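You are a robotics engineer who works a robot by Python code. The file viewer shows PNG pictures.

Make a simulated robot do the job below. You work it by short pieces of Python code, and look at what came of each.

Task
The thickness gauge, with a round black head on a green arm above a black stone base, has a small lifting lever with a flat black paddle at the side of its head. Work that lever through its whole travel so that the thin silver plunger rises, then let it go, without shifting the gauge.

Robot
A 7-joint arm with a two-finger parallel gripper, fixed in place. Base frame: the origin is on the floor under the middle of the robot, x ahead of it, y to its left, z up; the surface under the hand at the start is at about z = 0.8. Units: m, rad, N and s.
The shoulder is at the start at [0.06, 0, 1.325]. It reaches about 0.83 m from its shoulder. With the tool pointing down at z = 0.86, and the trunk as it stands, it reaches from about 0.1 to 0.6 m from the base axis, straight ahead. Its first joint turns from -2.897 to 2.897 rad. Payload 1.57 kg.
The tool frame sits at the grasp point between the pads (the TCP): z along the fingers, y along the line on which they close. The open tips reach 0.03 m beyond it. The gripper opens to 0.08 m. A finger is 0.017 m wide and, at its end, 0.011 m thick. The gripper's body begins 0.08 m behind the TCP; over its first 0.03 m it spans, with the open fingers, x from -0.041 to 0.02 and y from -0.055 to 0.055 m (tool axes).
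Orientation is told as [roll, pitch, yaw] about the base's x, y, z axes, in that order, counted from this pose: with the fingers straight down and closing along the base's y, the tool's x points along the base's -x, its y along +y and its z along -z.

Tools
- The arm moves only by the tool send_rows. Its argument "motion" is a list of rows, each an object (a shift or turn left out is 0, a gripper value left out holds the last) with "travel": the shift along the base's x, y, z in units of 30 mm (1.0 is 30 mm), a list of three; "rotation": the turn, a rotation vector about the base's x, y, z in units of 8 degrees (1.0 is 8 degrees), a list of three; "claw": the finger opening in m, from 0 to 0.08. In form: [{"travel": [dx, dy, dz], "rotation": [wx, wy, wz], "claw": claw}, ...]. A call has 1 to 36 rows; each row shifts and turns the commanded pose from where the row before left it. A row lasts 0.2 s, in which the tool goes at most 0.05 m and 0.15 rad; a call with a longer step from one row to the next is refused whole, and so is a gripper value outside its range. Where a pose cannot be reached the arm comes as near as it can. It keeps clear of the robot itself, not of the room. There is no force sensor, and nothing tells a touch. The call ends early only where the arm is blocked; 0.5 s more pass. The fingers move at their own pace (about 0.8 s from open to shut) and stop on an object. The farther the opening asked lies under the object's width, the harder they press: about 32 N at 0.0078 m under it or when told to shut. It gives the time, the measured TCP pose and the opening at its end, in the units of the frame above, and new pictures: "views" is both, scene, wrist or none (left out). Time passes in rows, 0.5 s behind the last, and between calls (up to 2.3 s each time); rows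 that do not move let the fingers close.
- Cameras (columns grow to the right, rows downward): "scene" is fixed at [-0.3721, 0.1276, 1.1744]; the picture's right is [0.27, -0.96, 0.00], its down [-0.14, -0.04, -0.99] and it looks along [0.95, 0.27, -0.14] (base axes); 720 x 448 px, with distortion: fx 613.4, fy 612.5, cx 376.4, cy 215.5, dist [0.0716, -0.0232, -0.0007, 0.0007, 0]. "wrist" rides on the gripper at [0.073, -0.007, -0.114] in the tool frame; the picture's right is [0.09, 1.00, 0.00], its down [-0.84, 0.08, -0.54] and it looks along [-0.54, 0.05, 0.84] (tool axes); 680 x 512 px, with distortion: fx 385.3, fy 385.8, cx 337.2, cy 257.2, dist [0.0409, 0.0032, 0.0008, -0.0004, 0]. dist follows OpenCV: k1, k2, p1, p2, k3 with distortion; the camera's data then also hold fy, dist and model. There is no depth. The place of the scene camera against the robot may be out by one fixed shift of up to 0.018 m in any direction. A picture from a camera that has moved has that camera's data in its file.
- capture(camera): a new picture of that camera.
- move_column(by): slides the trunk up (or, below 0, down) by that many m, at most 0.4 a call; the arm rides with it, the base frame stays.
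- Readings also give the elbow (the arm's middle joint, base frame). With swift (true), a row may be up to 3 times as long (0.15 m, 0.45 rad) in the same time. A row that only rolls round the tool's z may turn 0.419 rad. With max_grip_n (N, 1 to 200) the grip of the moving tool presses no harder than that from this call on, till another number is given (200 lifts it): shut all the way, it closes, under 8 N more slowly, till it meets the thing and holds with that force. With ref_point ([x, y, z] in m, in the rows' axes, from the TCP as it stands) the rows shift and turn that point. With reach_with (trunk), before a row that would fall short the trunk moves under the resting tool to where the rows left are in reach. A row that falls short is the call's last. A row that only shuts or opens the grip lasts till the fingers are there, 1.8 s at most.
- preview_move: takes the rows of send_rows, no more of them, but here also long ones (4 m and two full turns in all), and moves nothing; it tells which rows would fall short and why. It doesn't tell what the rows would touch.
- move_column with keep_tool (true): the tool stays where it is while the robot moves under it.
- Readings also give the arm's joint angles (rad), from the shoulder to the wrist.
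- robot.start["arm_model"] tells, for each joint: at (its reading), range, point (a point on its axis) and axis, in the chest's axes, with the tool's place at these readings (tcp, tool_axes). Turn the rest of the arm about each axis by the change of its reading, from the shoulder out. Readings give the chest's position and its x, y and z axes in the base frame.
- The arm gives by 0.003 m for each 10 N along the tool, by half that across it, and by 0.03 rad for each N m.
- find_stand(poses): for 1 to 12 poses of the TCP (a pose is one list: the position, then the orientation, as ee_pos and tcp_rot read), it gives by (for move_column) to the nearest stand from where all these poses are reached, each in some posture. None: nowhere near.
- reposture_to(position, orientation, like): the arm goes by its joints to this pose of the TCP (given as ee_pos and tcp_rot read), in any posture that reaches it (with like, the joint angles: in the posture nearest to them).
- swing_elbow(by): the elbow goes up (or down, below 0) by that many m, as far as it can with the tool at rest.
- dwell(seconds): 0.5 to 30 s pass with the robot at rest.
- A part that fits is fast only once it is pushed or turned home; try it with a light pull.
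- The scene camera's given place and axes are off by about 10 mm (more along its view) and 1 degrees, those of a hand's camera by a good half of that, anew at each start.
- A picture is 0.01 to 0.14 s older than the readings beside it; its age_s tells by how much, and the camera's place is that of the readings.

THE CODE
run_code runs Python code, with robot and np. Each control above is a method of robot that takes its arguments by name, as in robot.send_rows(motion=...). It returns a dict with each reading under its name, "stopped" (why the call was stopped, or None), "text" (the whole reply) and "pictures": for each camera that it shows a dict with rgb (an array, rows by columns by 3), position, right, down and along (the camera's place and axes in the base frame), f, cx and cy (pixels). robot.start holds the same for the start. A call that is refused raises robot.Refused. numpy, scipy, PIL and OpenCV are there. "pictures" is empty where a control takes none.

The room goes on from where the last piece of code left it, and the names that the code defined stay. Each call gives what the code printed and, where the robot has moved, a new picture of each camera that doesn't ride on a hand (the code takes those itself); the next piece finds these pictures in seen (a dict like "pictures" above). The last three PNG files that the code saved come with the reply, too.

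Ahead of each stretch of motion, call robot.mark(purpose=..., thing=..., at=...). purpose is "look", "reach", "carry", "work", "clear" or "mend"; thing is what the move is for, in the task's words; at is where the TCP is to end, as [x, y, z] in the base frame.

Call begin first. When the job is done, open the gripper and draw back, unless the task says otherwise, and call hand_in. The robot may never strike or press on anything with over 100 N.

Request:
begin()

```text
The code runs in /workdir/runs/start0.
time: 0.0
ee_pos: [0.3955, 0.2588, 1.1685]
tcp_rot: [0.001, 0.001, 0.0]
finger_gap: 0.0799
joint angles: [-1.45, 1.346, 1.159, 1.756, -1.407, -2.011, -0.222]
elbow: [0.1238, 0.2892, 1.2679]
trunk travel left (down, up): [-0.7, 0.29]
chest position: [0.0008, -0.0004, 1.3245]
chest axes: [[1.0, 0.0004, 0.0], [-0.0004, 1.0, 0.0], [0.0, 0.0, 1.0]]
at 0 s; pictures: scene
```

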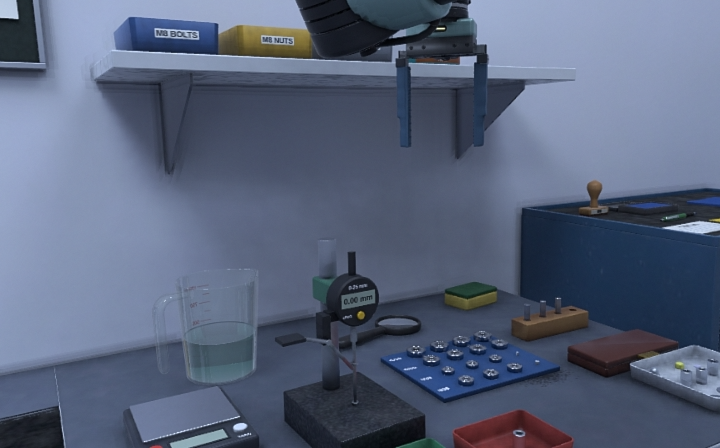

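```python
from PIL import Image
import cv2
print(robot.start.keys())
print(robot.start['text'])
print(robot.start['arm_model'])
s=robot.capture(camera='scene'); w=robot.capture(camera='wrist')
S=s['pictures']['scene']; W=w['pictures']['wrist']
for P in (S,W): print({k:v for k,v in P.items() if k!='rgb'})
Image.fromarray(W['rgb']).save('w0.png')
Image.fromarray(S['rgb']).crop((260,220,440,448)).resize((900,1140),Image.BICUBIC).save('s0c.png')
```

```text
dict_keys(['stopped', 'text', 'time', 'ee_pos', 'tcp_rot', 'finger_gap', 'joint angles', 'elbow', 'trunk travel left (down, up)', 'chest position', 'chest axes', 'pictures', 'arm_model'])
time: 0.0
ee_pos: [0.3955, 0.2588, 1.1685]
tcp_rot: [0.001, 0.001, 0.0]
finger_gap: 0.0799
joint angles: [-1.45, 1.346, 1.159, 1.756, -1.407, -2.011, -0.222]
elbow: [0.1238, 0.2892, 1.2679]
trunk travel left (down, up): [-0.7, 0.29]
chest position: [0.0008, -0.0004, 1.3245]
chest axes: [[1.0, 0.0004, 0.0], [-0.0004, 1.0, 0.0], [0.0, 0.0, 1.0]]
{'at': [-1.45037, 1.3453, 1.15872, 1.7565, -1.40656, -2.0101, -0.22201], 'range': [[-2.86234, 2.86234], [-1.15192, 2.16421], [-2.56563, 2.56563], [0.03491, 2.56563], [-2.86234, 2.86234], [-2.00713, 2.00713], [-3.00197, 3.00197]], 'point': [[0.06, 0.0, 0.09], [0.06, 0.0, 0.0], [0.0705, 0.0871, -0.0201], [0.123, 0.2896, -0.0553], [0.2163, 0.2991, -0.019], [0.3965, 0.2585, 0.0677], [0.3965, 0.2585, -0.0023]], 'axis': [[0.0, 0.0, -1.0], [0.9928, -0.1201, 0.0], [0.1171, 0.9676, -0.2236], [0.3729, -0.2515, -0.8931], [0.883, -0.1994, 0.4249], [-0.2202, -0.9755, -0.0002], [-0.0003, 0.0003, -1.0]], 'slides': [False, False, False, False, False, False, False], 'tcp': [0.3964, 0.2585, -0.1573], 'tool_axes': [[-1.0, 0.0, 0.0003], [0.0, 1.0, 0.0003], [-0.0003, 0.0003, -1.0]]}
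{'position': array([-0.3721,  0.1276,  1.1744]), 'right': array([ 0.2726, -0.9621,  0.    ]), 'down': array([-0.1364, -0.0387, -0.9899]), 'along': array([ 0.9524,  0.2699, -0.1418]), 'f': 613.4, 'cx': 376.4, 'cy': 215.5, 'fy': 612.5, 'dist': array([ 0.0716, -0.0232, -0.0007,  0.0007,  0.    ]), 'model': 'radial', 'age_s': 0.048}
{'position': array([0.3228, 0.2501, 1.2822]), 'right': array([-0.0922,  0.9957,  0.0013]), 'down': array([0.838 , 0.077 , 0.5403]), 'along': array([ 0.5379,  0.0509, -0.8414]), 'f': 385.3, 'cx': 337.2, 'cy': 257.2, 'fy': 385.8, 'dist': array([ 0.0409,  0.0032,  0.0008, -0.0004,  0.    ]), 'model': 'radial', 'age_s': 0.043}
at 0 s; pictures: w0.png, s0c.png
```

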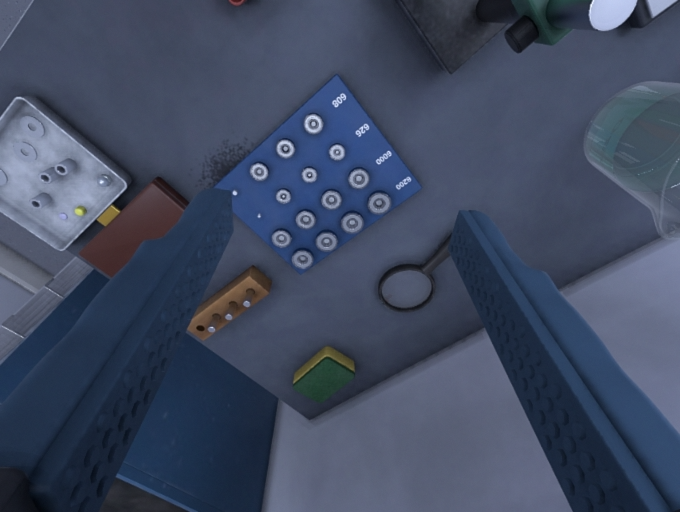

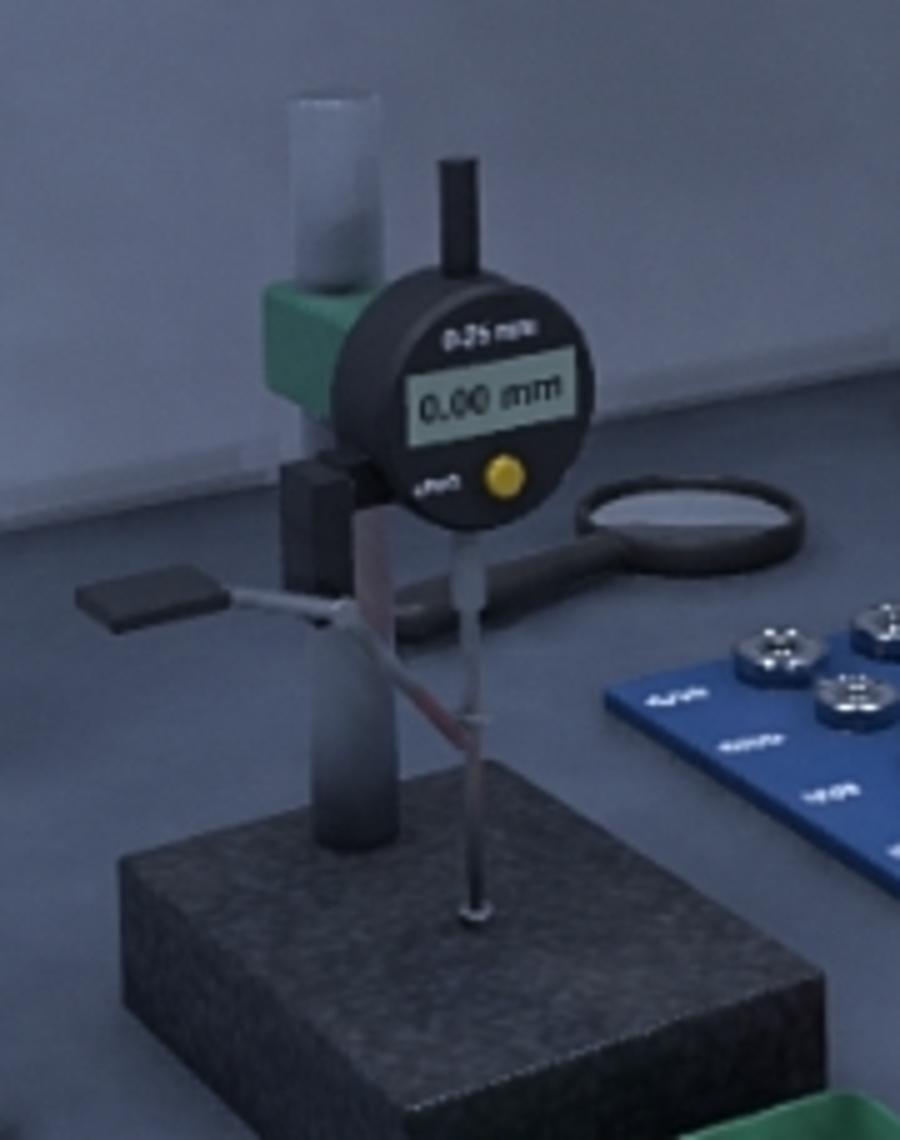

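```python
def K(P): return np.array([[P['f'],0,P['cx']],[0,P['fy'],P['cy']],[0,0,1.]])
def Rm(P): return np.array([P['right'],P['down'],P['along']])
def ray(P,u,v):
    x=cv2.undistortPoints(np.array([[[u,v]]],float),K(P),np.array(P['dist'],float))[0,0]
    d=Rm(P).T@np.array([x[0],x[1],1.]); return np.array(P['position']),d/np.linalg.norm(d)
def proj(P,X):
    X=np.atleast_2d(np.array(X,float)); c=(X-P['position'])@Rm(P).T
    return cv2.projectPoints(c,np.zeros(3),np.zeros(3),K(P),np.array(P['dist'],float))[0][:,0]
def tri(*obs):
    A=np.zeros((3,3));b=np.zeros(3);rs=[]
    for P,u,v in obs:
        o,d=ray(P,u,v);M=np.eye(3)-np.outer(d,d);A+=M;b+=M@o;rs.append((o,M))
    X=np.linalg.solve(A,b); return X,[round(float(np.linalg.norm(M@(X-o))),4) for o,M in rs]
def onz(P,u,v,z):
    o,d=ray(P,u,v); return o+d*(z-o[2])/d[2]
def crop(P,box,k,name,gain=1.0,step=None):
    a=np.clip((P['rgb']/255.)**(1/gain),0,1)*255
    im=Image.fromarray(a.astype(np.uint8)).crop(box); im=im.resize((im.width*k,im.height*k),Image.BICUBIC)
    if step:
        from PIL import ImageDraw
        d=ImageDraw.Draw(im)
        for x in range((box[0]//step+1)*step,box[2],step):
            X=(x-box[0]+.5)*k; d.line([(X,0),(X,8)],fill=(255,255,0)); d.text((X+2,8),str(x),fill=(255,255,0))
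        for y in range((box[1]//step+1)*step,box[3],step):
            Y=(y-box[1]+.5)*k; d.line([(0,Y),(8,Y)],fill=(255,255,0)); d.text((10,Y-4),str(y),fill=(255,255,0))
    im.save(name)
np.set_printoptions(precision=4,suppress=True)
for n,a,b in [('coltop',(327,239.5),(612,11)),('basecorner',(358,372),(451,72)),('plate1',(381,358),(421,187)),('plate2',(445,399),(337,74)),('plate3',(489,331),(301,273)),('lens',(398,322),(405,287)),('sponge',(470,288),(324,381))]:
    print(n,tri((S,*a),(W,*b)))
crop(W,(380,0,680,130),4,'w0c.png',1.5,20)
crop(S,(265,295,385,385),10,'s0c.png',1.5,10)
```

```text
coltop (array([0.3149, 0.3875, 1.0418]), [0.0033, 0.0033])
basecorner (array([0.3675, 0.3657, 0.8548]), [0.0032, 0.0032])
plate1 (array([0.502 , 0.3709, 0.823 ]), [0.0028, 0.0028])
plate2 (array([0.3832, 0.2526, 0.8242]), [0.0035, 0.0035])
plate3 (array([0.6425, 0.2232, 0.833 ]), [0.0053, 0.0053])
lens (array([0.6532, 0.3795, 0.8318]), [0.0012, 0.0012])
sponge (array([0.8416, 0.276 , 0.8532]), [0.0008, 0.0008])
at 0 s; pictures: w0c.png, s0c.png
```

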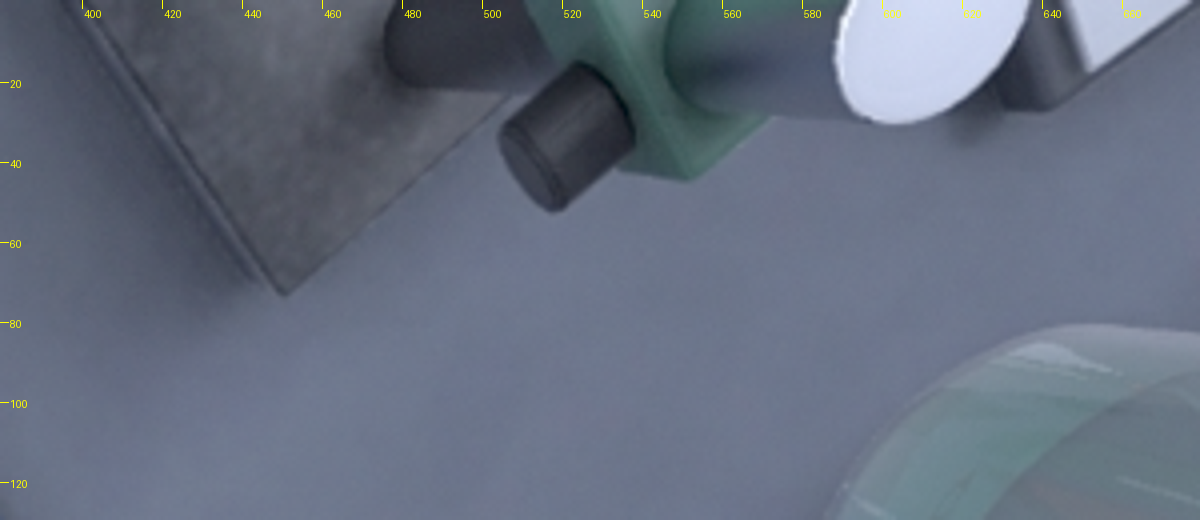

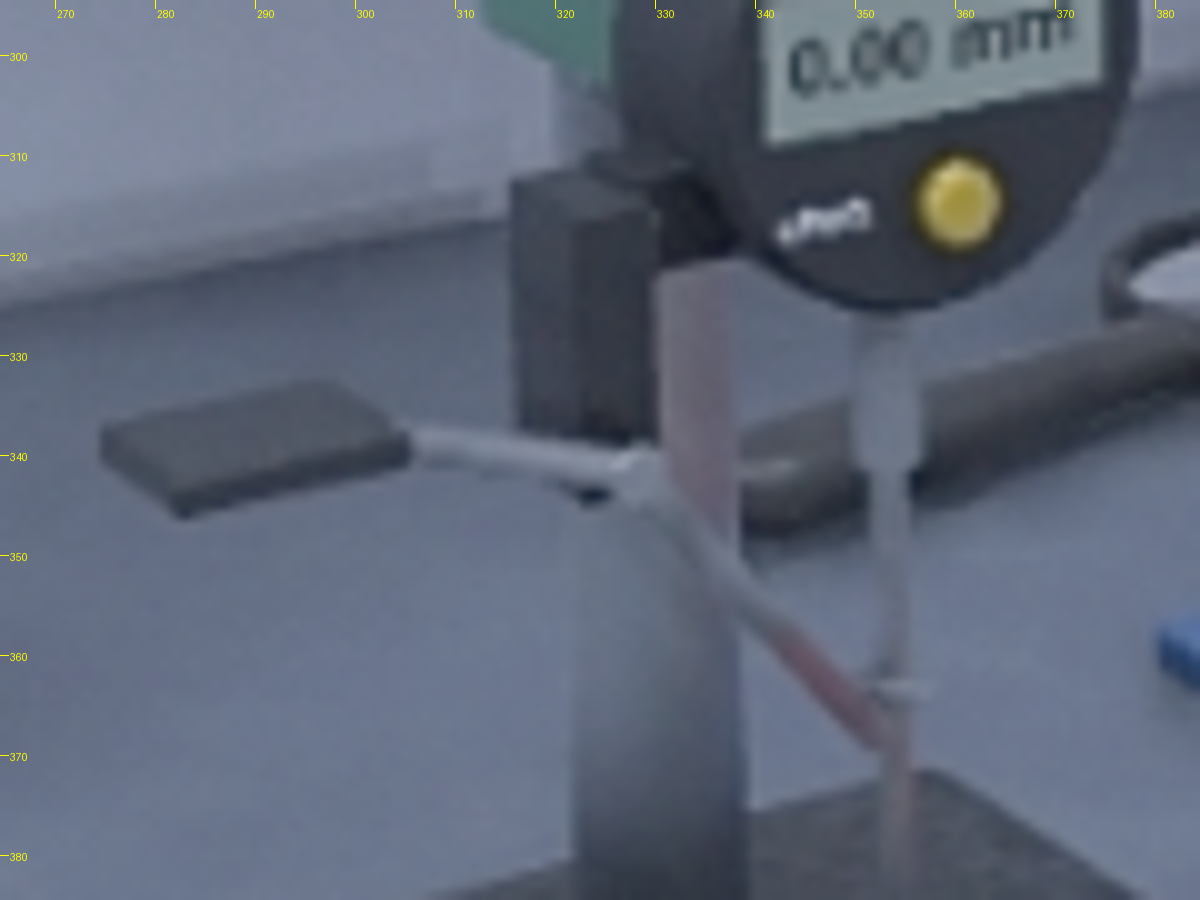

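```python
zb=0.855
C={n:onz(S,*p,zb) for n,p in dict(left=(283.7,391.3),far=(357.5,371.5),right=(424.5,414),near=(341,441.5),foot=(354.7,403.5),col=(331,386)).items()}
for n in C: print(n,C[n])
e1=(C['far']-C['left'])+(C['right']-C['near']); e2=(C['left']-C['near'])+(C['far']-C['right'])
print(np.linalg.norm(e1)/2,np.linalg.norm(e2)/2,np.degrees(np.arctan2(e1[1],e1[0])),np.degrees(np.arctan2(e2[1],e2[0])))
bk=e2/np.linalg.norm(e2); lf=np.array([-bk[1],bk[0],0])
def onplane(P,u,v,p,n):
    o,d=ray(P,u,v); return o+d*((p-o)@n)/(d@n)
for n,p in dict(pivot=(328.5,342),tip=(353,368),collar=(354,363),padc=(290,338.5),padroot=(302,338),padend=(278.5,340.5),captop=(351.5,251.5),headc=(353,299),stem=(353.5,341)).items():
    X=onplane(S,*p,C['foot'],bk); print(n,X,'left',(X-C['foot'])@lf)
for n,p in dict(a=(274.5,337),b=(296.5,332.3),c=(305.3,338.2),d=(282.7,343.7)).items():
    print(n,onz(S,*p,0.935))
print('jug',onz(S,221,368,0.82),'scale',onz(S,185,408,0.85))
```

```text
left [0.285  0.4314 0.855 ]
far [0.3672 0.3631 0.855 ]
right [0.2729 0.2543 0.855 ]
near [0.19   0.3246 0.855 ]
foot [0.2764 0.3377 0.855 ]
col [0.3147 0.381  0.855 ]
0.1077979628857922 0.14340665478360456 -40.02187244175943 48.70923565041141
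pivot [0.251  0.36   0.9359] left 0.03380859461366236
tip [0.2748 0.3391 0.8985] left 0.002080528961680916
collar [0.2758 0.3382 0.9042] left 0.0007062210122400056
padc [0.2158 0.3909 0.9491] left 0.08062745200398011
padroot [0.2265 0.3815 0.9469] left 0.06641633985587417
padend [0.2058 0.3997 0.9495] left 0.09395392522277132
captop [0.2739 0.3399 1.036 ] left 0.0032761589476937455
headc [0.2751 0.3388 0.9805] left 0.0016338349067976218
stem [0.2754 0.3385 0.9307] left 0.001240498131159209
a [0.2525 0.4266 0.935 ]
b [0.2744 0.4087 0.935 ]
c [0.2581 0.3909 0.935 ]
d [0.2347 0.4083 0.935 ]
jug [0.4076 0.5882 0.82  ] scale [0.2242 0.528  0.85  ]
at 0 s; pictures: none, as the robot has not moved
```

```python
from scipy.spatial.transform import Rotation as Rot
print('wall',onz(S,100,355,0.82),onz(S,270,322,0.82),onz(S,440,293,0.82),onz(W,315,420,0.82),onz(W,660,243,0.82))
p1=onz(W,315,420,0.82);p2=onz(W,660,243,0.82);t=(p2-p1)/np.linalg.norm(p2-p1);nw=np.array([t[1],-t[0],0]);print(t,nw)
for q in [(92,78),(165,175),(458,158)]: print(onplane(S,*q,p1,nw))
for q in [(112,52),(575,68)]: print([onplane(S,*q,p1-nw*d,nw) for d in (0.12,0.18)])
def rows_from(pts,rots,claw=None):
    r=[]
    for i in range(1,len(pts)):
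        d={'travel':list((np.array(pts[i])-pts[i-1])/0.03),'rotation':list((np.array(rots[i])-rots[i-1])/np.radians(8))}
        if claw is not None: d['claw']=claw
        r.append(d)
    return r
p0=np.array(robot.start['ee_pos']); goal=np.array([0.216,0.394,1.06])
def way(yaw,N=14):
    u=np.linspace(0,1,N+1); s=u*u*(3-2*u)
    c=np.array([goal[0]+0.01,goal[1]-0.008,p0[2]])
    pts=[(1-a)**2*p0+2*a*(1-a)*c+a*a*goal for a in s]
    return pts,[np.array([0,0,np.radians(yaw)*a]) for a in s]
for yaw in (-41,0,49):
    pts,rots=way(yaw); m=rows_from(pts,rots,0.0)+[{'travel':[0,0,-1]}]*4
    print(yaw,robot.preview_move(motion=m)['text'])
print(np.array(pts))
```

```text
wall [0.4075 0.7978 0.82  ] [0.6251 0.6134 0.82  ] [0.9074 0.3474 0.82  ] [0.9941 0.2698 0.82  ] [0.5551 0.7122 0.82  ]
[-0.7044  0.7099 -0.    ] [0.7099 0.7044 0.    ]
[0.4518 0.8164 1.248 ]
[0.5212 0.7465 1.0952]
[0.9449 0.3194 1.1098]
[array([0.3786, 0.7198, 1.276 ]), array([0.3312, 0.6824, 1.2696])]
[array([1.0028, 0.0908, 1.2946]), array([0.9159, 0.0931, 1.287 ])]
-41 every row is in reach
0 every row is in reach
49 every row is in reach
[[0.3955 0.2588 1.1685]
 [0.3906 0.2625 1.1685]
 [0.3772 0.2725 1.1682]
 [0.3577 0.2872 1.167 ]
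 [0.3346 0.3046 1.1642]
 [0.3102 0.3228 1.1593]
 [0.2868 0.3405 1.1517]
 [0.2659 0.3562 1.1414]
 [0.2486 0.3692 1.1286]
 [0.2354 0.3792 1.114 ]
 [0.2262 0.3861 1.0988]
 [0.2206 0.3904 1.0841]
 [0.2176 0.3927 1.0717]
 [0.2163 0.3937 1.0631]
 [0.216  0.394  1.06  ]]
at 0 s; pictures: scene
```

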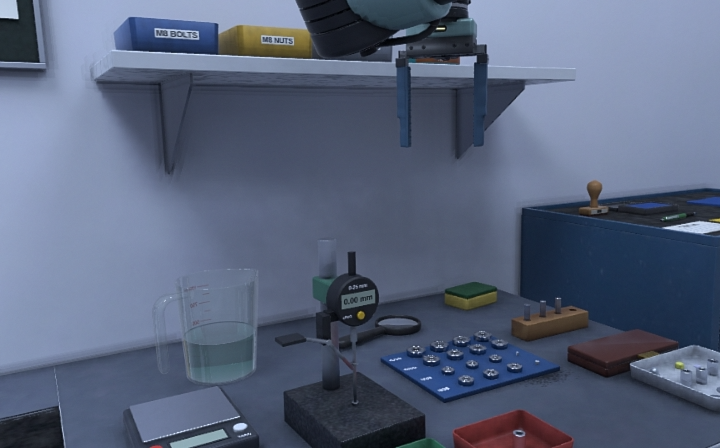

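```python
pts,rots=way(-41)
robot.mark(purpose='reach',thing="flat black paddle of the gauge's lifting lever",at=list(goal))
r=robot.send_rows(motion=rows_from(pts,rots,0.0),views='both')
print(r['text'])
S1=r['pictures']['scene'];W1=r['pictures']['wrist']
Image.fromarray(W1['rgb']).save('w1.png')
crop(S1,(240,200,400,400),6,'s1c.png',1.5,10)
```

```text
time: 3.5
ee_pos: [0.2175, 0.3939, 1.0579]
tcp_rot: [-0.003, -0.003, -0.711]
finger_gap: 0.0
joint angles: [-2.084, 1.405, 1.569, 1.77, -1.412, -1.607, 1.028]
elbow: [-0.0589, 0.2723, 1.2794]
joints allow a turn about the tool's z of: [1.92, -4.189]
trunk travel left (down, up): [-0.7, 0.29]
chest position: [-0.0001, 0.0005, 1.3261]
chest axes: [[1.0, 0.0, -0.0001], [0.0, 1.0, -0.0001], [0.0001, 0.0001, 1.0]]
at 3 s; pictures: scene, w1.png, s1c.png
```

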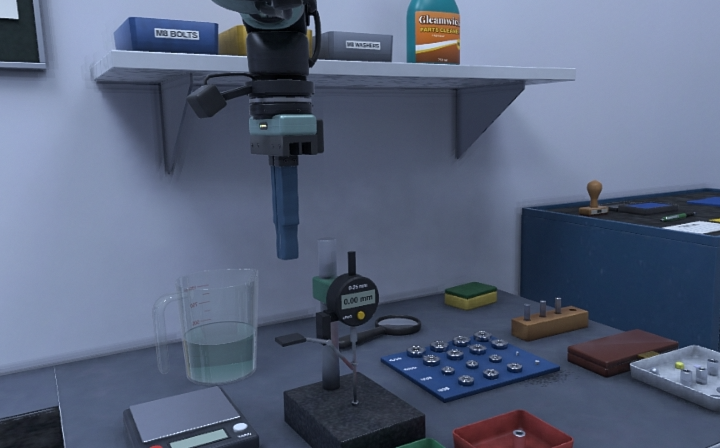

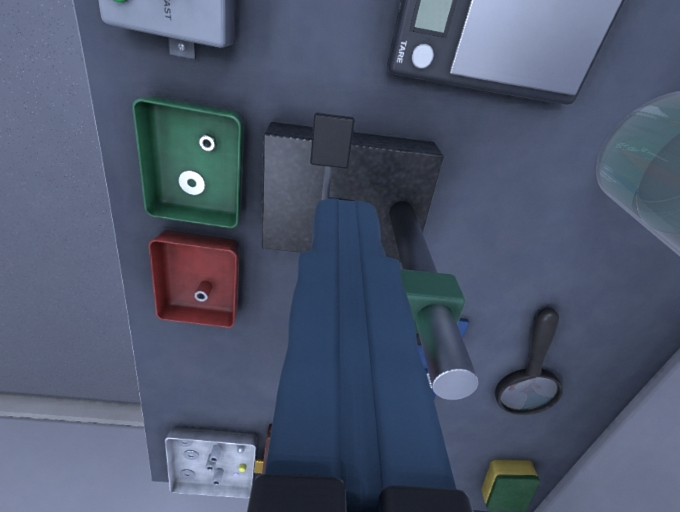

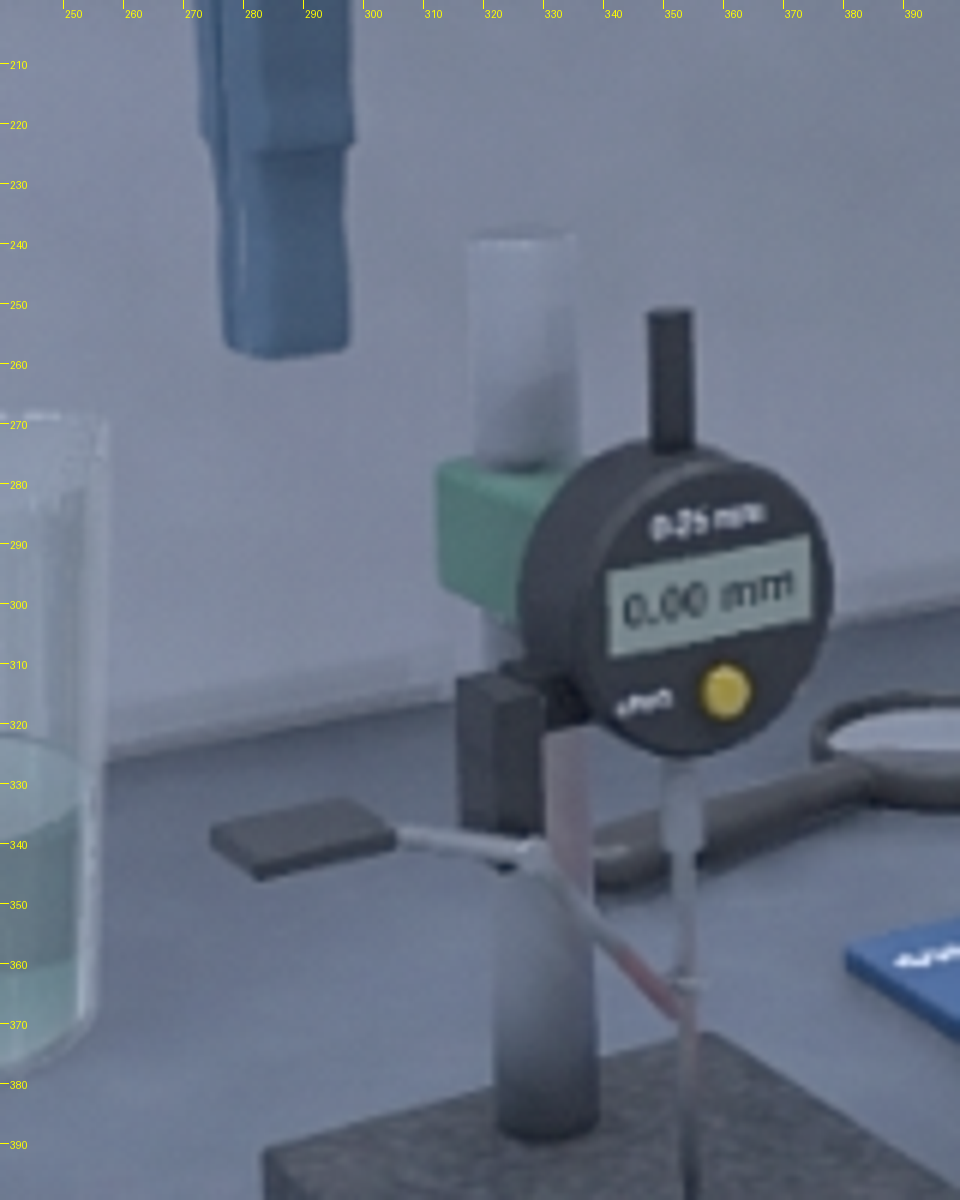

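```python
r=robot.capture(camera='wrist');W1=r['pictures']['wrist'];print(r['text'])
crop(W1,(290,100,400,230),8,'w1c.png',1.6,10)
ee=np.array(r['ee_pos'])
tip=ee+[0,0,-0.03]
print('tip in scene',proj(S1,tip),'in wrist',proj(W1,[tip+lf*0.0085+bk*0.011,tip+lf*0.0085-bk*0.011]))
pc=[]
for n,a,b in [('a outer back',(274.5,337),(354,118)),('b inner back',(296.5,332.3),(348,167)),('c inner front',(305.3,338.2),(310.5,163.5)),('d outer front',(282.7,343.7),(314.5,114.5))]:
    X,e=tri((S1,*a),(W1,*b));pc.append(X);print(n,X,e)
pc=np.array(pc);print(pc.mean(0),(pc-tip)@lf,(pc-tip)@bk)
print('coltop',tri((W,612,5),(W1,455.5,384)),tri((S,326.5,238.5),(W1,455.5,384)))
print('lens',tri((W,405,287),(W1,528,391)))
```

```text
taken
Traceback (most recent call last):
  File "code6", line 4, in <module>
    ee=np.array(r['ee_pos'])
                ~^^^^^^^^^^
KeyError: 'ee_pos'
at 3 s; pictures: w1c.png
```

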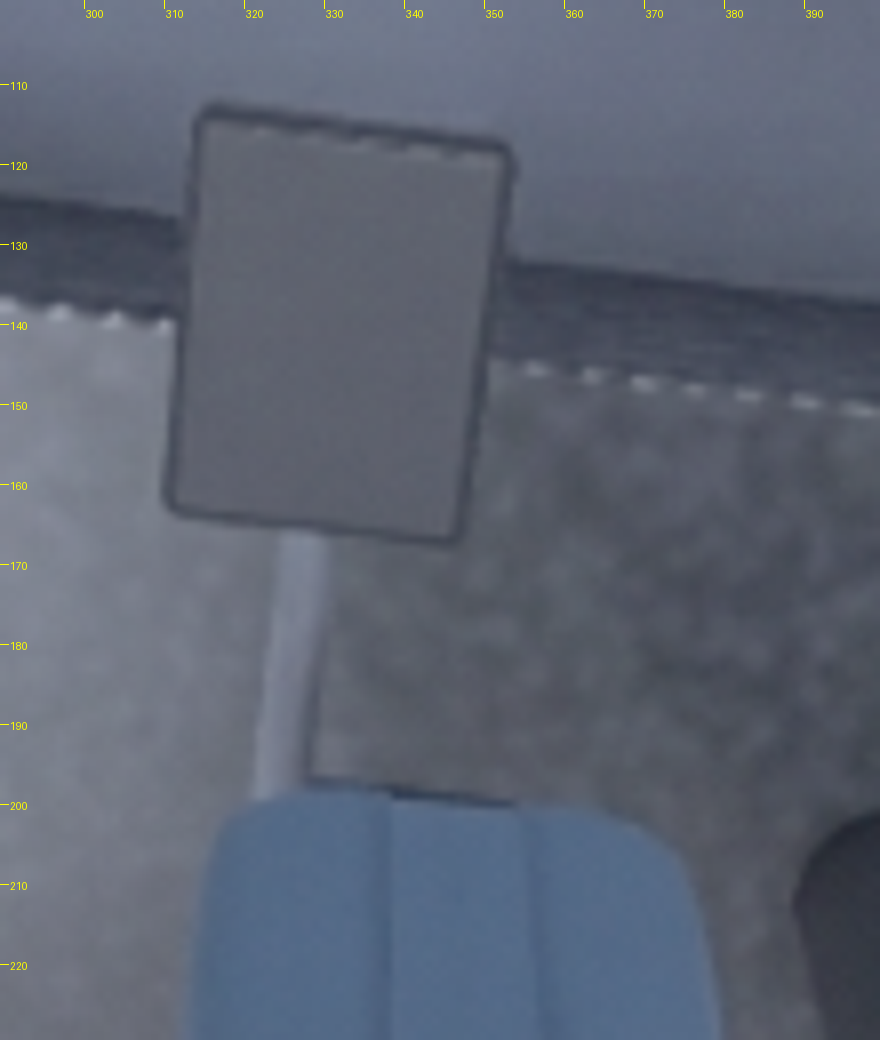

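```python
ee=np.array([0.2175,0.3939,1.0579])
tip=ee+[0,0,-0.03]
print({k:v for k,v in W1.items() if k!='rgb'})
print('tip in scene',proj(S1,tip),'in wrist',proj(W1,[tip+lf*0.0085+bk*0.011,tip+lf*0.0085,tip+lf*0.0085-bk*0.011]))
pc=[]
for n,a,b in [('a outer back',(274.5,337),(353,119)),('b inner back',(296.5,332.3),(347,167.3)),('c inner front',(305.3,338.2),(310.3,163.5)),('d outer front',(282.7,343.7),(314.3,114.5))]:
    X,e=tri((S1,*a),(W1,*b));pc.append(X);print(n,X,e)
pc=np.array(pc);print(pc.mean(0),(pc-tip)@lf,(pc-tip)@bk)
print('coltop',tri((W,612,5),(W1,455.5,384)),tri((S,326.5,238.5),(W1,455.5,384)))
print('lens',tri((W,405,287),(W1,528,391)))
crop(W1,(240,100,500,420),4,'w1c.png',1.4,20)
```

```text
{'position': array([0.1576, 0.4372, 1.1733]), 'right': array([ 0.5798,  0.8148, -0.0032]), 'down': array([ 0.6846, -0.4849,  0.5442]), 'along': array([ 0.4418, -0.3177, -0.8389]), 'f': 385.3, 'cx': 337.2, 'cy': 257.2, 'fy': 385.8, 'dist': array([ 0.0409,  0.0032,  0.0008, -0.0004,  0.    ]), 'model': 'radial', 'age_s': 0.042}
tip in scene [[286.732 266.407]] in wrist [[365.7796 200.4447]
 [339.1089 197.8842]
 [312.2346 195.2835]]
a outer back [0.2075 0.4096 0.9507] [0.0041, 0.0041]
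b inner back [0.228  0.3919 0.9506] [0.0032, 0.0032]
c inner front [0.2134 0.3754 0.9504] [0.0031, 0.0031]
d outer front [0.1931 0.3933 0.9497] [0.004, 0.004]
[0.2105 0.3925 0.9504] [ 0.0179 -0.0092 -0.0091  0.0179] [ 0.0051  0.0054 -0.0166 -0.0165]
coltop (array([0.314 , 0.3912, 1.0467]), [0.0041, 0.0041]) (array([0.3292, 0.3906, 1.0385]), [0.0003, 0.0003])
lens (array([0.6636, 0.3879, 0.8233]), [0.0053, 0.0053])
at 3 s; pictures: w1c.png
```

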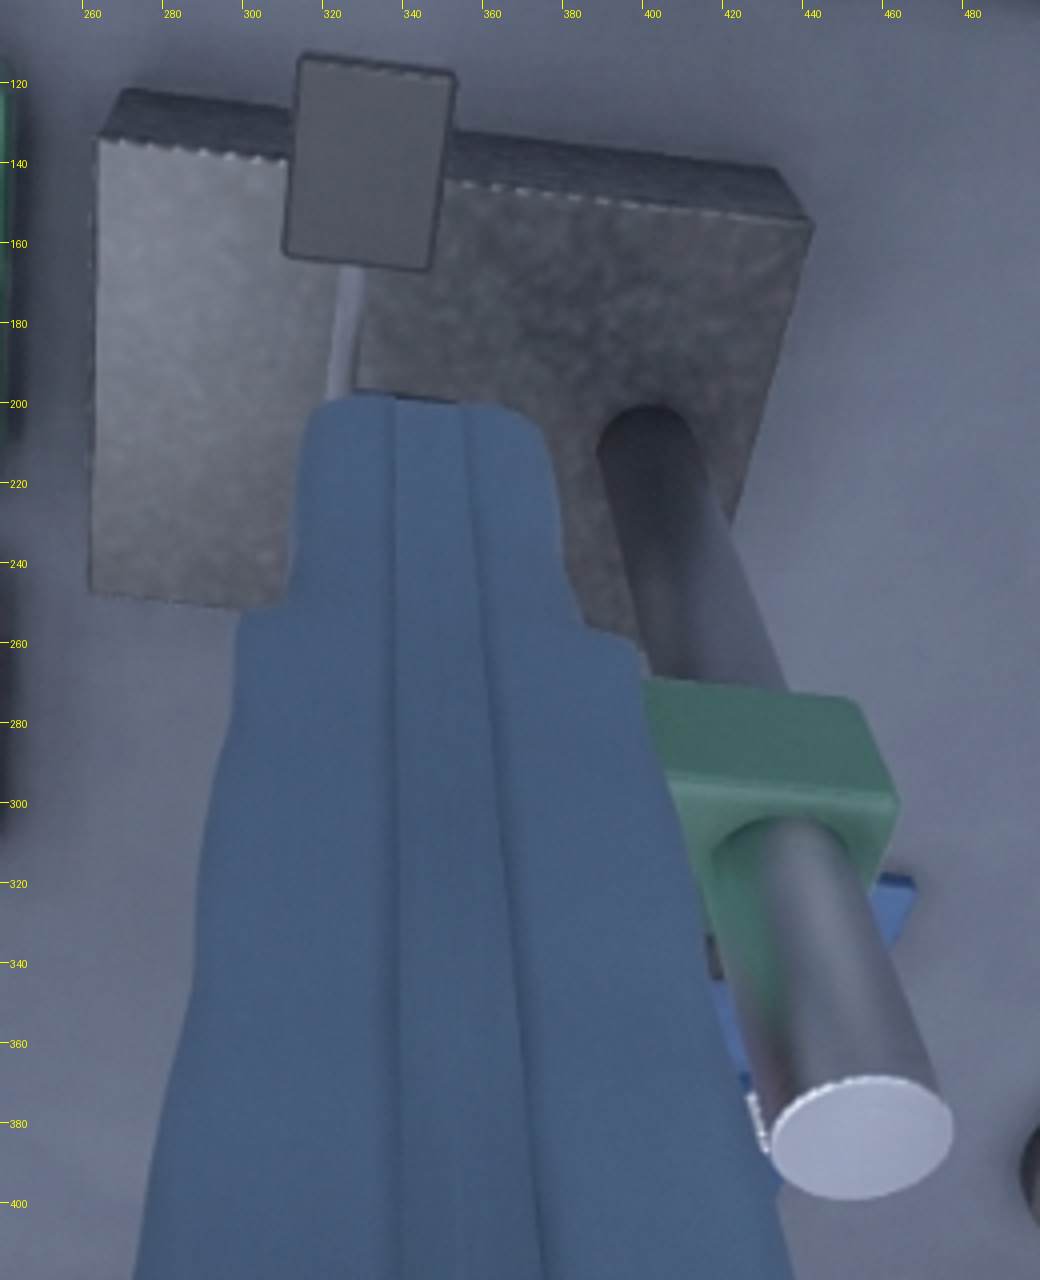

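```python
from scipy.optimize import least_squares
def adj(P,e):
    R=Rm(P); Q=dict(P); R2=Rot.from_rotvec(e[3:]).as_matrix()@R
    Q['position']=P['position']+R.T@e[:3]; Q['right'],Q['down'],Q['along']=R2; return Q
cams={'S':S,'W':W,'W1':W1}
obs={'a':[('S',274.5,337),('W1',353,119)],'b':[('S',296.5,332.3),('W1',347,167.3)],'c':[('S',305.3,338.2),('W1',310.3,163.5)],'d':[('S',282.7,343.7),('W1',314.3,114.5)],
'left':[('S',283.3,391.3),('W1',442.5,154)],'near':[('S',341,441.5),('W1',264,133.5)],'right':[('S',424.5,414),('W1',261.7,247.5)],'far':[('S',357.5,371.3),('W',450.5,72.5)],
'col':[('S',326.5,238.5),('W1',455,383.7),('W',612.5,3)],'p1':[('S',381,358),('W',421,187),('W1',468,321)],'p2':[('S',445,399),('W',337,74)],'lens':[('S',398,322),('W',405,287),('W1',528,391)]}
known=[('S',tip,287,257.3),('S',p0+[0,0.0455,-0.03],405.5,146),('S',p0+[0,-0.0455,-0.03],479,145),('W1',tip+lf*0.0075,346,199.8)]
names=list(obs)
def cc(x): return {k:adj(P,x[:6] if k=='S' else x[6:12]) for k,P in cams.items()}
def res(x):
    c=cc(x);X=x[12:].reshape(-1,3);r=[]
    for i,n in enumerate(names):
        for k,u,v in obs[n]: r+=list((proj(c[k],X[i])[0]-(u,v))/1.0)
    for k,Y,u,v in known: r+=list((proj(c[k],Y)[0]-(u,v))/1.2)
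    r+=list(x[:3]/0.012)+list(x[3:6]/0.012)+list(x[6:9]/0.004)+list(x[9:12]/0.008)
    return np.array(r)
x0=np.r_[np.zeros(12),np.concatenate([tri(*[(cams[k],u,v) for k,u,v in obs[n]])[0] for n in names])]
f=least_squares(res,x0,loss='soft_l1',x_scale=0.01);print(f.x[:12],np.round(f.fun,1))
X=dict(zip(names,f.x[12:].reshape(-1,3)))
for n in X: print(n,X[n])
Sa=adj(S,f.x[:6]); ew=f.x[6:12]
pc=np.array([X[k] for k in 'abcd']);pad=pc.mean(0);print('pad',pad,(pad-tip)@lf,(pad-tip)@bk)
lp=pad-bk*0  # lever plane
for n,p in dict(pivot=(328.5,342),tip=(353,368),collar=(354,363),foot=(354.7,403.5),captop=(351.5,251.5),headleft=(326,300)).items():
    Y=onplane(Sa,*p,lp,bk); print(n,Y,'from pad',(Y-pad)@lf,(Y-pad)[2])
```

```text
[-0.0067  0.008   0.007   0.005  -0.0098 -0.0147 -0.0022 -0.0031  0.0201
  0.0022  0.0037 -0.0106] [-0.2  0.1 -0.   0.1  0.4 -0.1  0.1 -0.2  0.3 -0.1  0.1 -0.2 -0.2  0.1
 -0.   0.1 -0.2  0.  -0.1  0.1 -0.3  0.1 -0.1  0.3  0.  -0.   0.  -0.
  0.5  0.1  0.4  0.   0.8 -0.2 -0.2 -0.3  0.3  0.2  0.3 -0.4 -0.2 -0.1
  0.2 -0.4 -1.   0.  -0.7  0.   0.2  0.3  1.6  0.6 -0.8  0.1 -0.3  0.3
  0.2 -0.3 -0.4  0.2 -0.1 -0.2 -0.6  0.7  0.6  0.4 -0.8 -1.2 -0.5 -0.8
  5.   0.3  0.5 -1.3]
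a [0.209  0.4073 0.943 ]
b [0.2286 0.3897 0.943 ]
c [0.2147 0.3741 0.9424]
d [0.1954 0.3919 0.9417]
left [0.298  0.4398 0.8398]
near [0.1986 0.3318 0.8405]
right [0.2768 0.2586 0.8415]
far [0.3776 0.3673 0.8399]
col [0.3216 0.3858 1.0299]
p1 [0.5113 0.3708 0.8075]
p2 [0.3919 0.2546 0.8074]
lens [0.6648 0.3796 0.8138]
pad [0.2119 0.3908 0.9425] 0.0021332771303899695 -0.006038659970369592
pivot [0.2467 0.3602 0.9278] from pad -0.04629251979683584 -0.014727811281292746
tip [0.2699 0.3398 0.8904] from pad -0.07721542556736888 -0.05215468191098083
collar [0.271  0.3389 0.896 ] from pad -0.07866851709525029 -0.046549901329149046
foot [0.271  0.3389 0.8475] from pad -0.07861154022783992 -0.09504005393427062
captop [0.2706 0.3392 1.0259] from pad -0.07814541866650118 0.0833555866486595
headleft [0.2453 0.3614 0.976 ] from pad -0.04444272738192865 0.03345794247101286
at 3 s; pictures: none, as the robot has not moved
```

```python
g=pad+lf*0.003+[0,0,0.038]
u=np.linspace(0,1,8); s=u*u*(3-2*u)
pts=[np.r_[ee[:2]+(g-ee)[:2]*min(1,a*1.4),ee[2]+(g-ee)[2]*a] for a in s]
robot.mark(purpose='reach',thing="flat black paddle of the gauge's lifting lever",at=list(g))
r=robot.send_rows(motion=rows_from(pts,[np.zeros(3)]*len(pts)),views='both')
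print(g,r['text'])
S2=r['pictures']['scene'];W2=r['pictures']['wrist']
crop(W2,(240,100,500,360),4,'w2c.png',1.4,20)
crop(S2,(255,240,395,420),6,'s2c.png',1.5,10)
print(proj(adj(W2,ew),pc),proj(Sa,np.array(r['ee_pos'])-[0,0,0.03]))
```

```text
[0.2097 0.3928 0.9805] time: 5.1
ee_pos: [0.209, 0.3926, 0.9807]
tcp_rot: [-0.003, -0.003, -0.712]
finger_gap: 0.0
joint angles: [-2.105, 1.281, 1.695, 1.719, -1.269, -1.497, 1.068]
elbow: [-0.06, 0.2649, 1.2381]
joints allow a turn about the tool's z of: [1.92, -4.363]
trunk travel left (down, up): [-0.7, 0.29]
chest position: [-0.0002, 0.0004, 1.3261]
chest axes: [[1.0, 0.0, 0.0], [0.0, 1.0, 0.0], [0.0, 0.0, 1.0]]
[[380.638  187.7238]
 [369.9771 247.9255]
 [318.9729 243.0039]
 [325.4131 181.408 ]] [[286.9379 331.0261]]
at 5 s; pictures: scene, w2c.png, s2c.png
```

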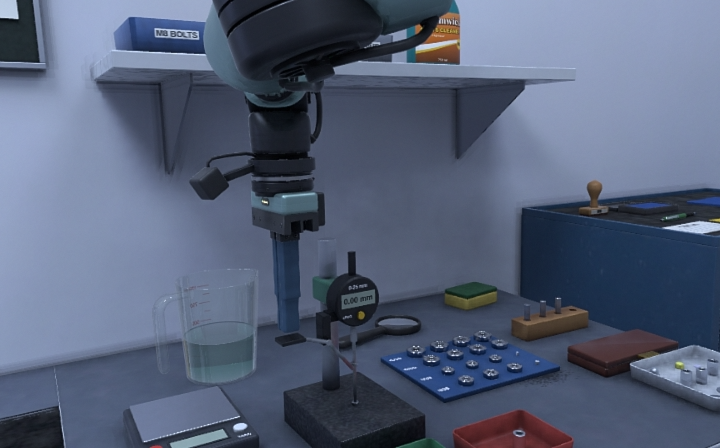

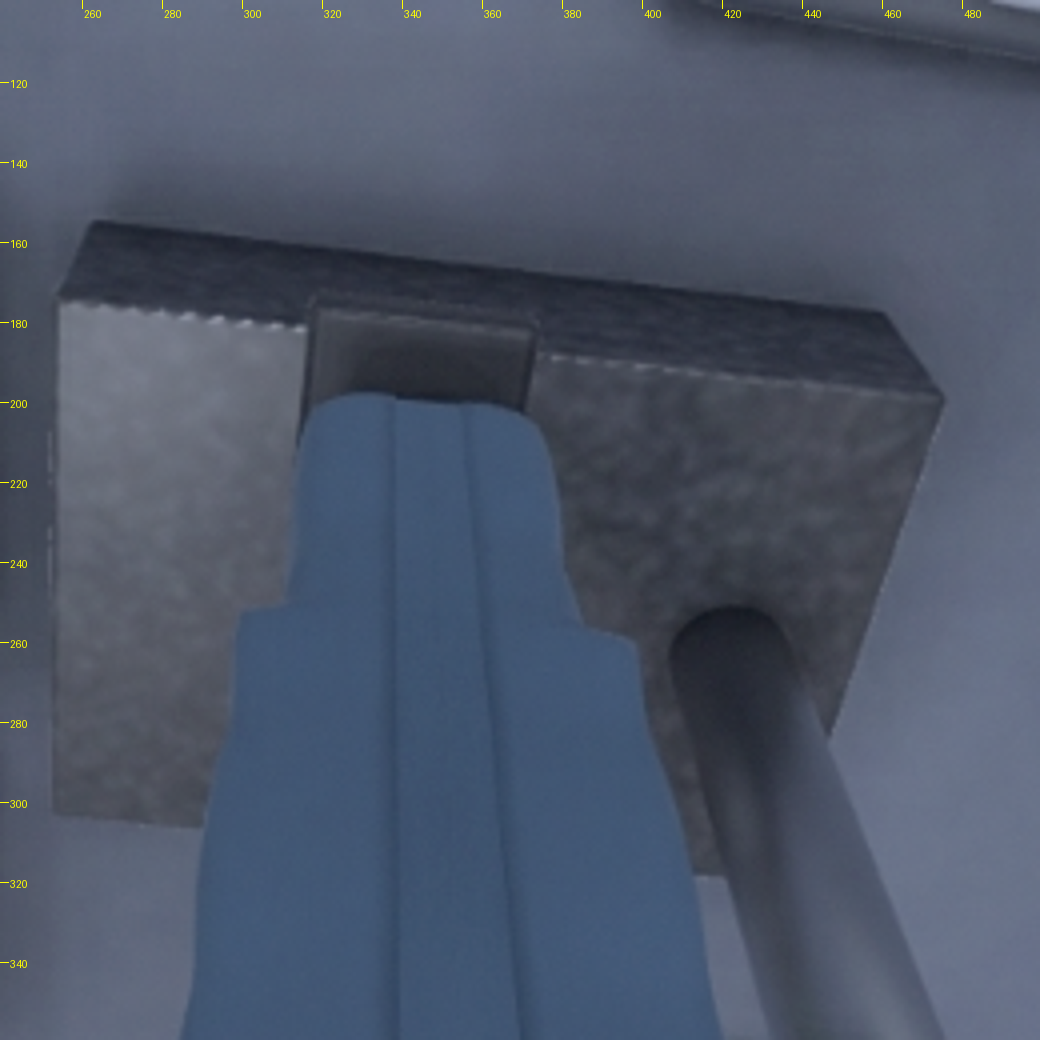

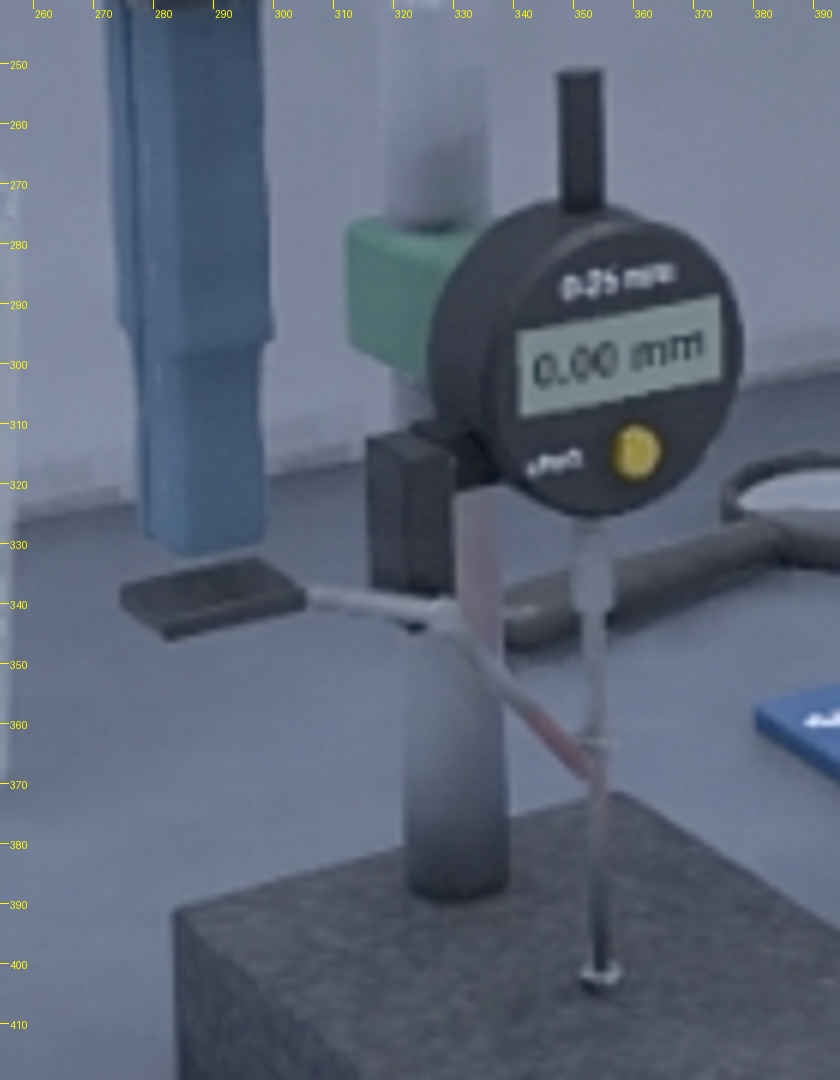

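```python
cur=np.array(r['ee_pos'])
robot.mark(purpose='work',thing="lifting lever of the thickness gauge",at=list(cur+[0,0,-0.036]))
log=[]
def press(dz,n,name,side=0):
    global r
    r=robot.send_rows(motion=[{'travel':list((np.array([0,0,-dz])+side*lf)/n/0.03)}]*n,views='both')
    Sx=robot.capture(camera='scene')['pictures']['scene'];Wx=r['pictures']['wrist'];log.append((r,Sx,Wx))
    print(r['time'],r['ee_pos'],r['tcp_rot'],r['stopped'])
    crop(Wx,(240,100,500,360),3,name+'w.png',1.4,20)
    crop(Sx,(255,220,395,420),6,name+'s.png',1.5,10)
press(0.020,5,'p1')
```

```text
6.4 [0.2093, 0.3932, 0.9631] [-0.002, -0.001, -0.711] None
at 6 s; pictures: scene, p1w.png, p1s.png
```

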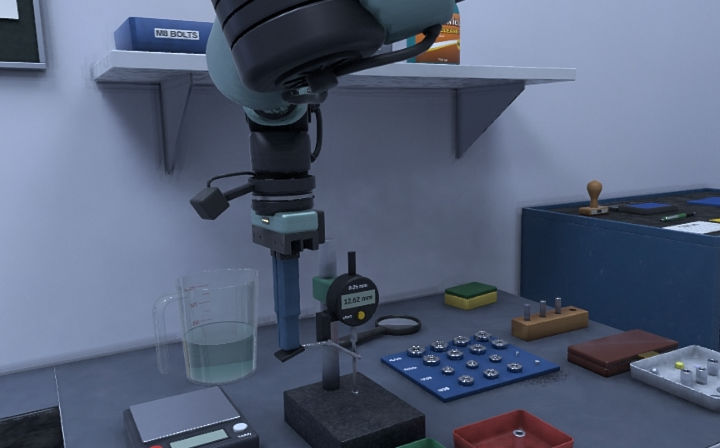

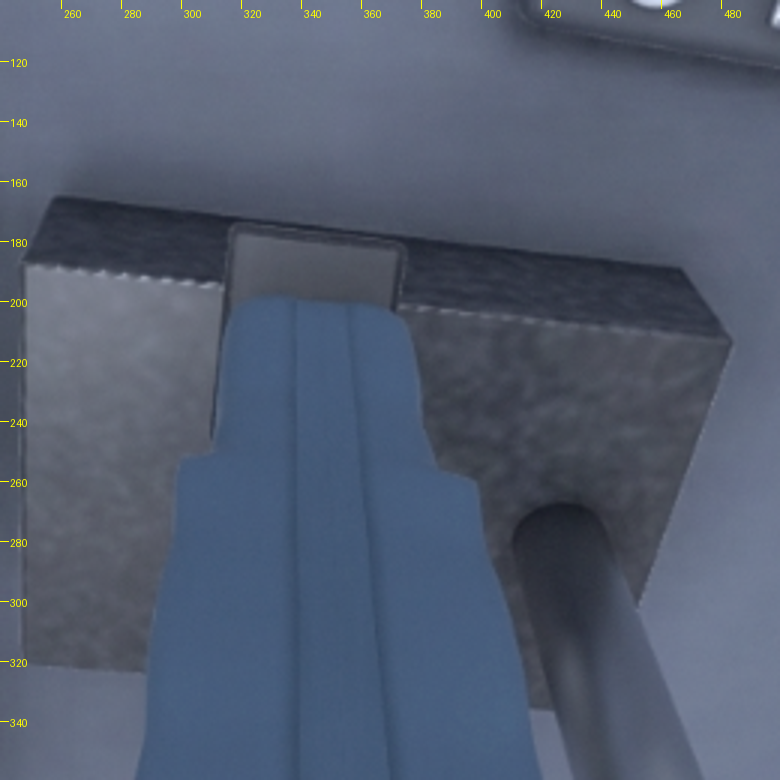

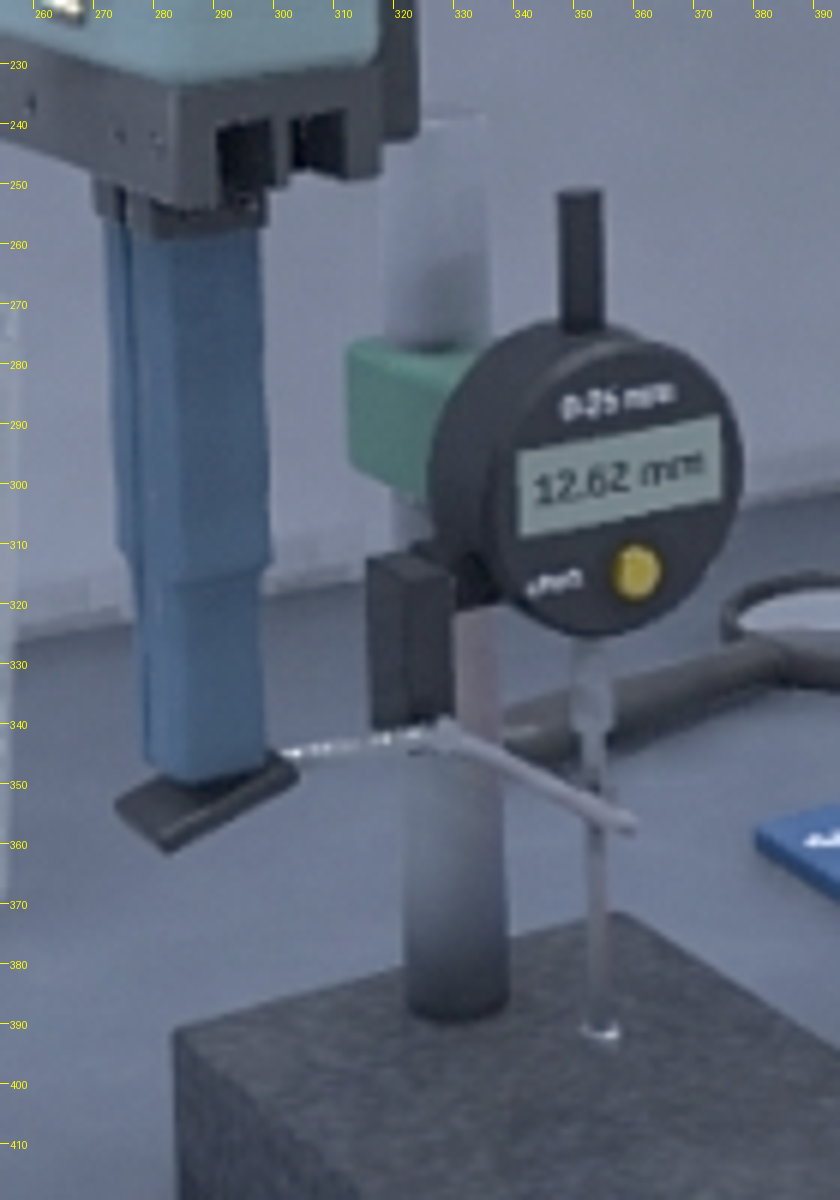

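```python
press(0.006,3,'p2')
```

```text
7.3 [0.2093, 0.3929, 0.9556] [-0.001, 0.0, -0.71] None
at 7 s; pictures: scene, p2w.png, p2s.png
```

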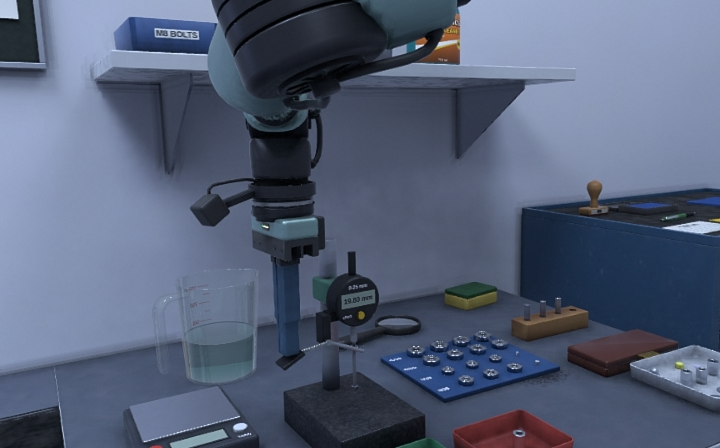

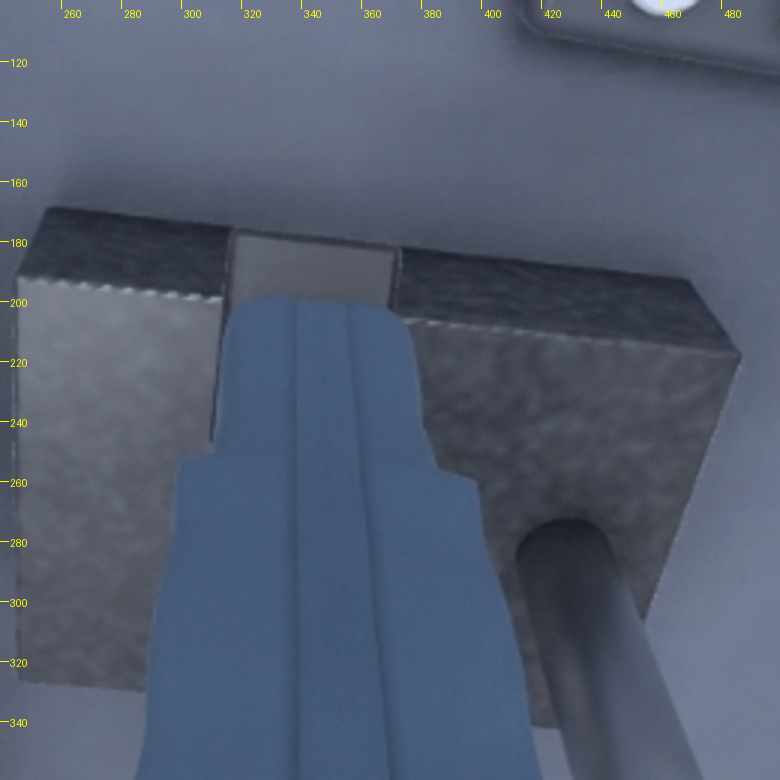

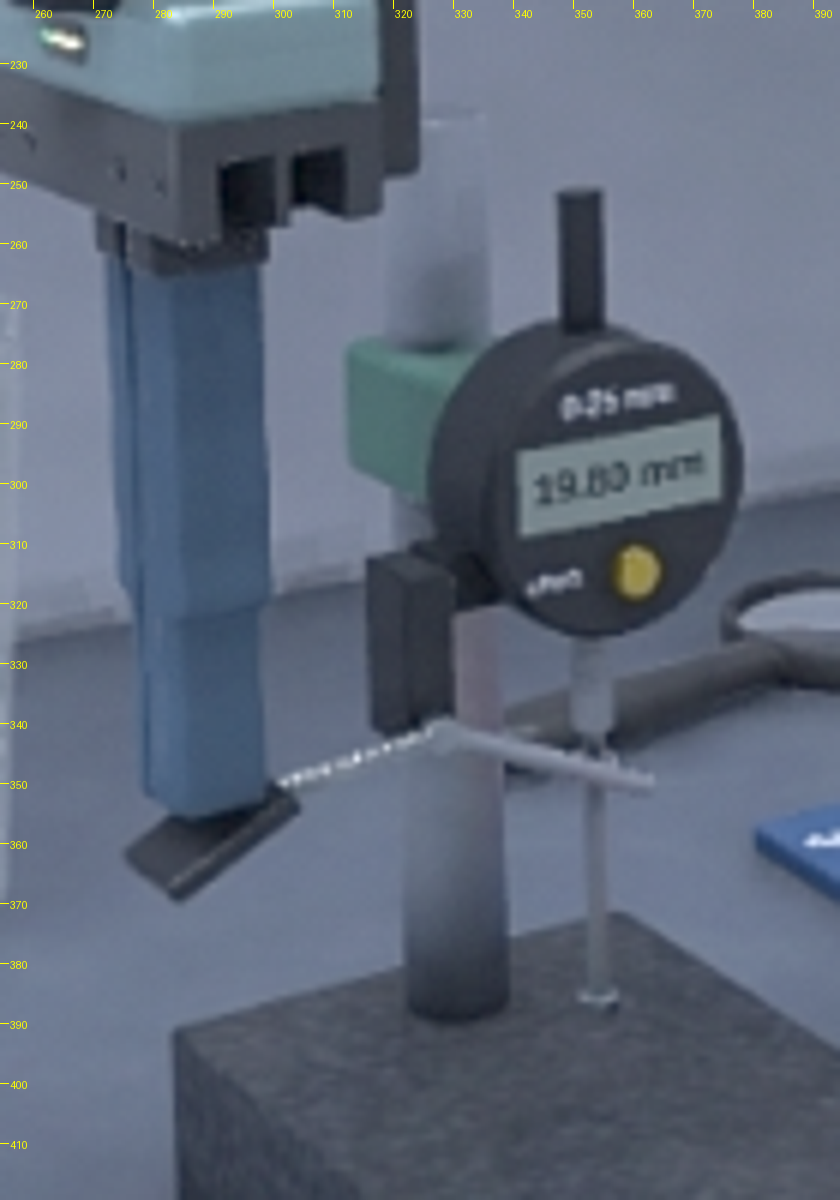

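```python
press(0.0045,3,'p3')
```

```text
8.2 [0.2096, 0.3935, 0.9538] [0.004, 0.001, -0.716] None
at 8 s; pictures: scene, p3w.png, p3s.png
```

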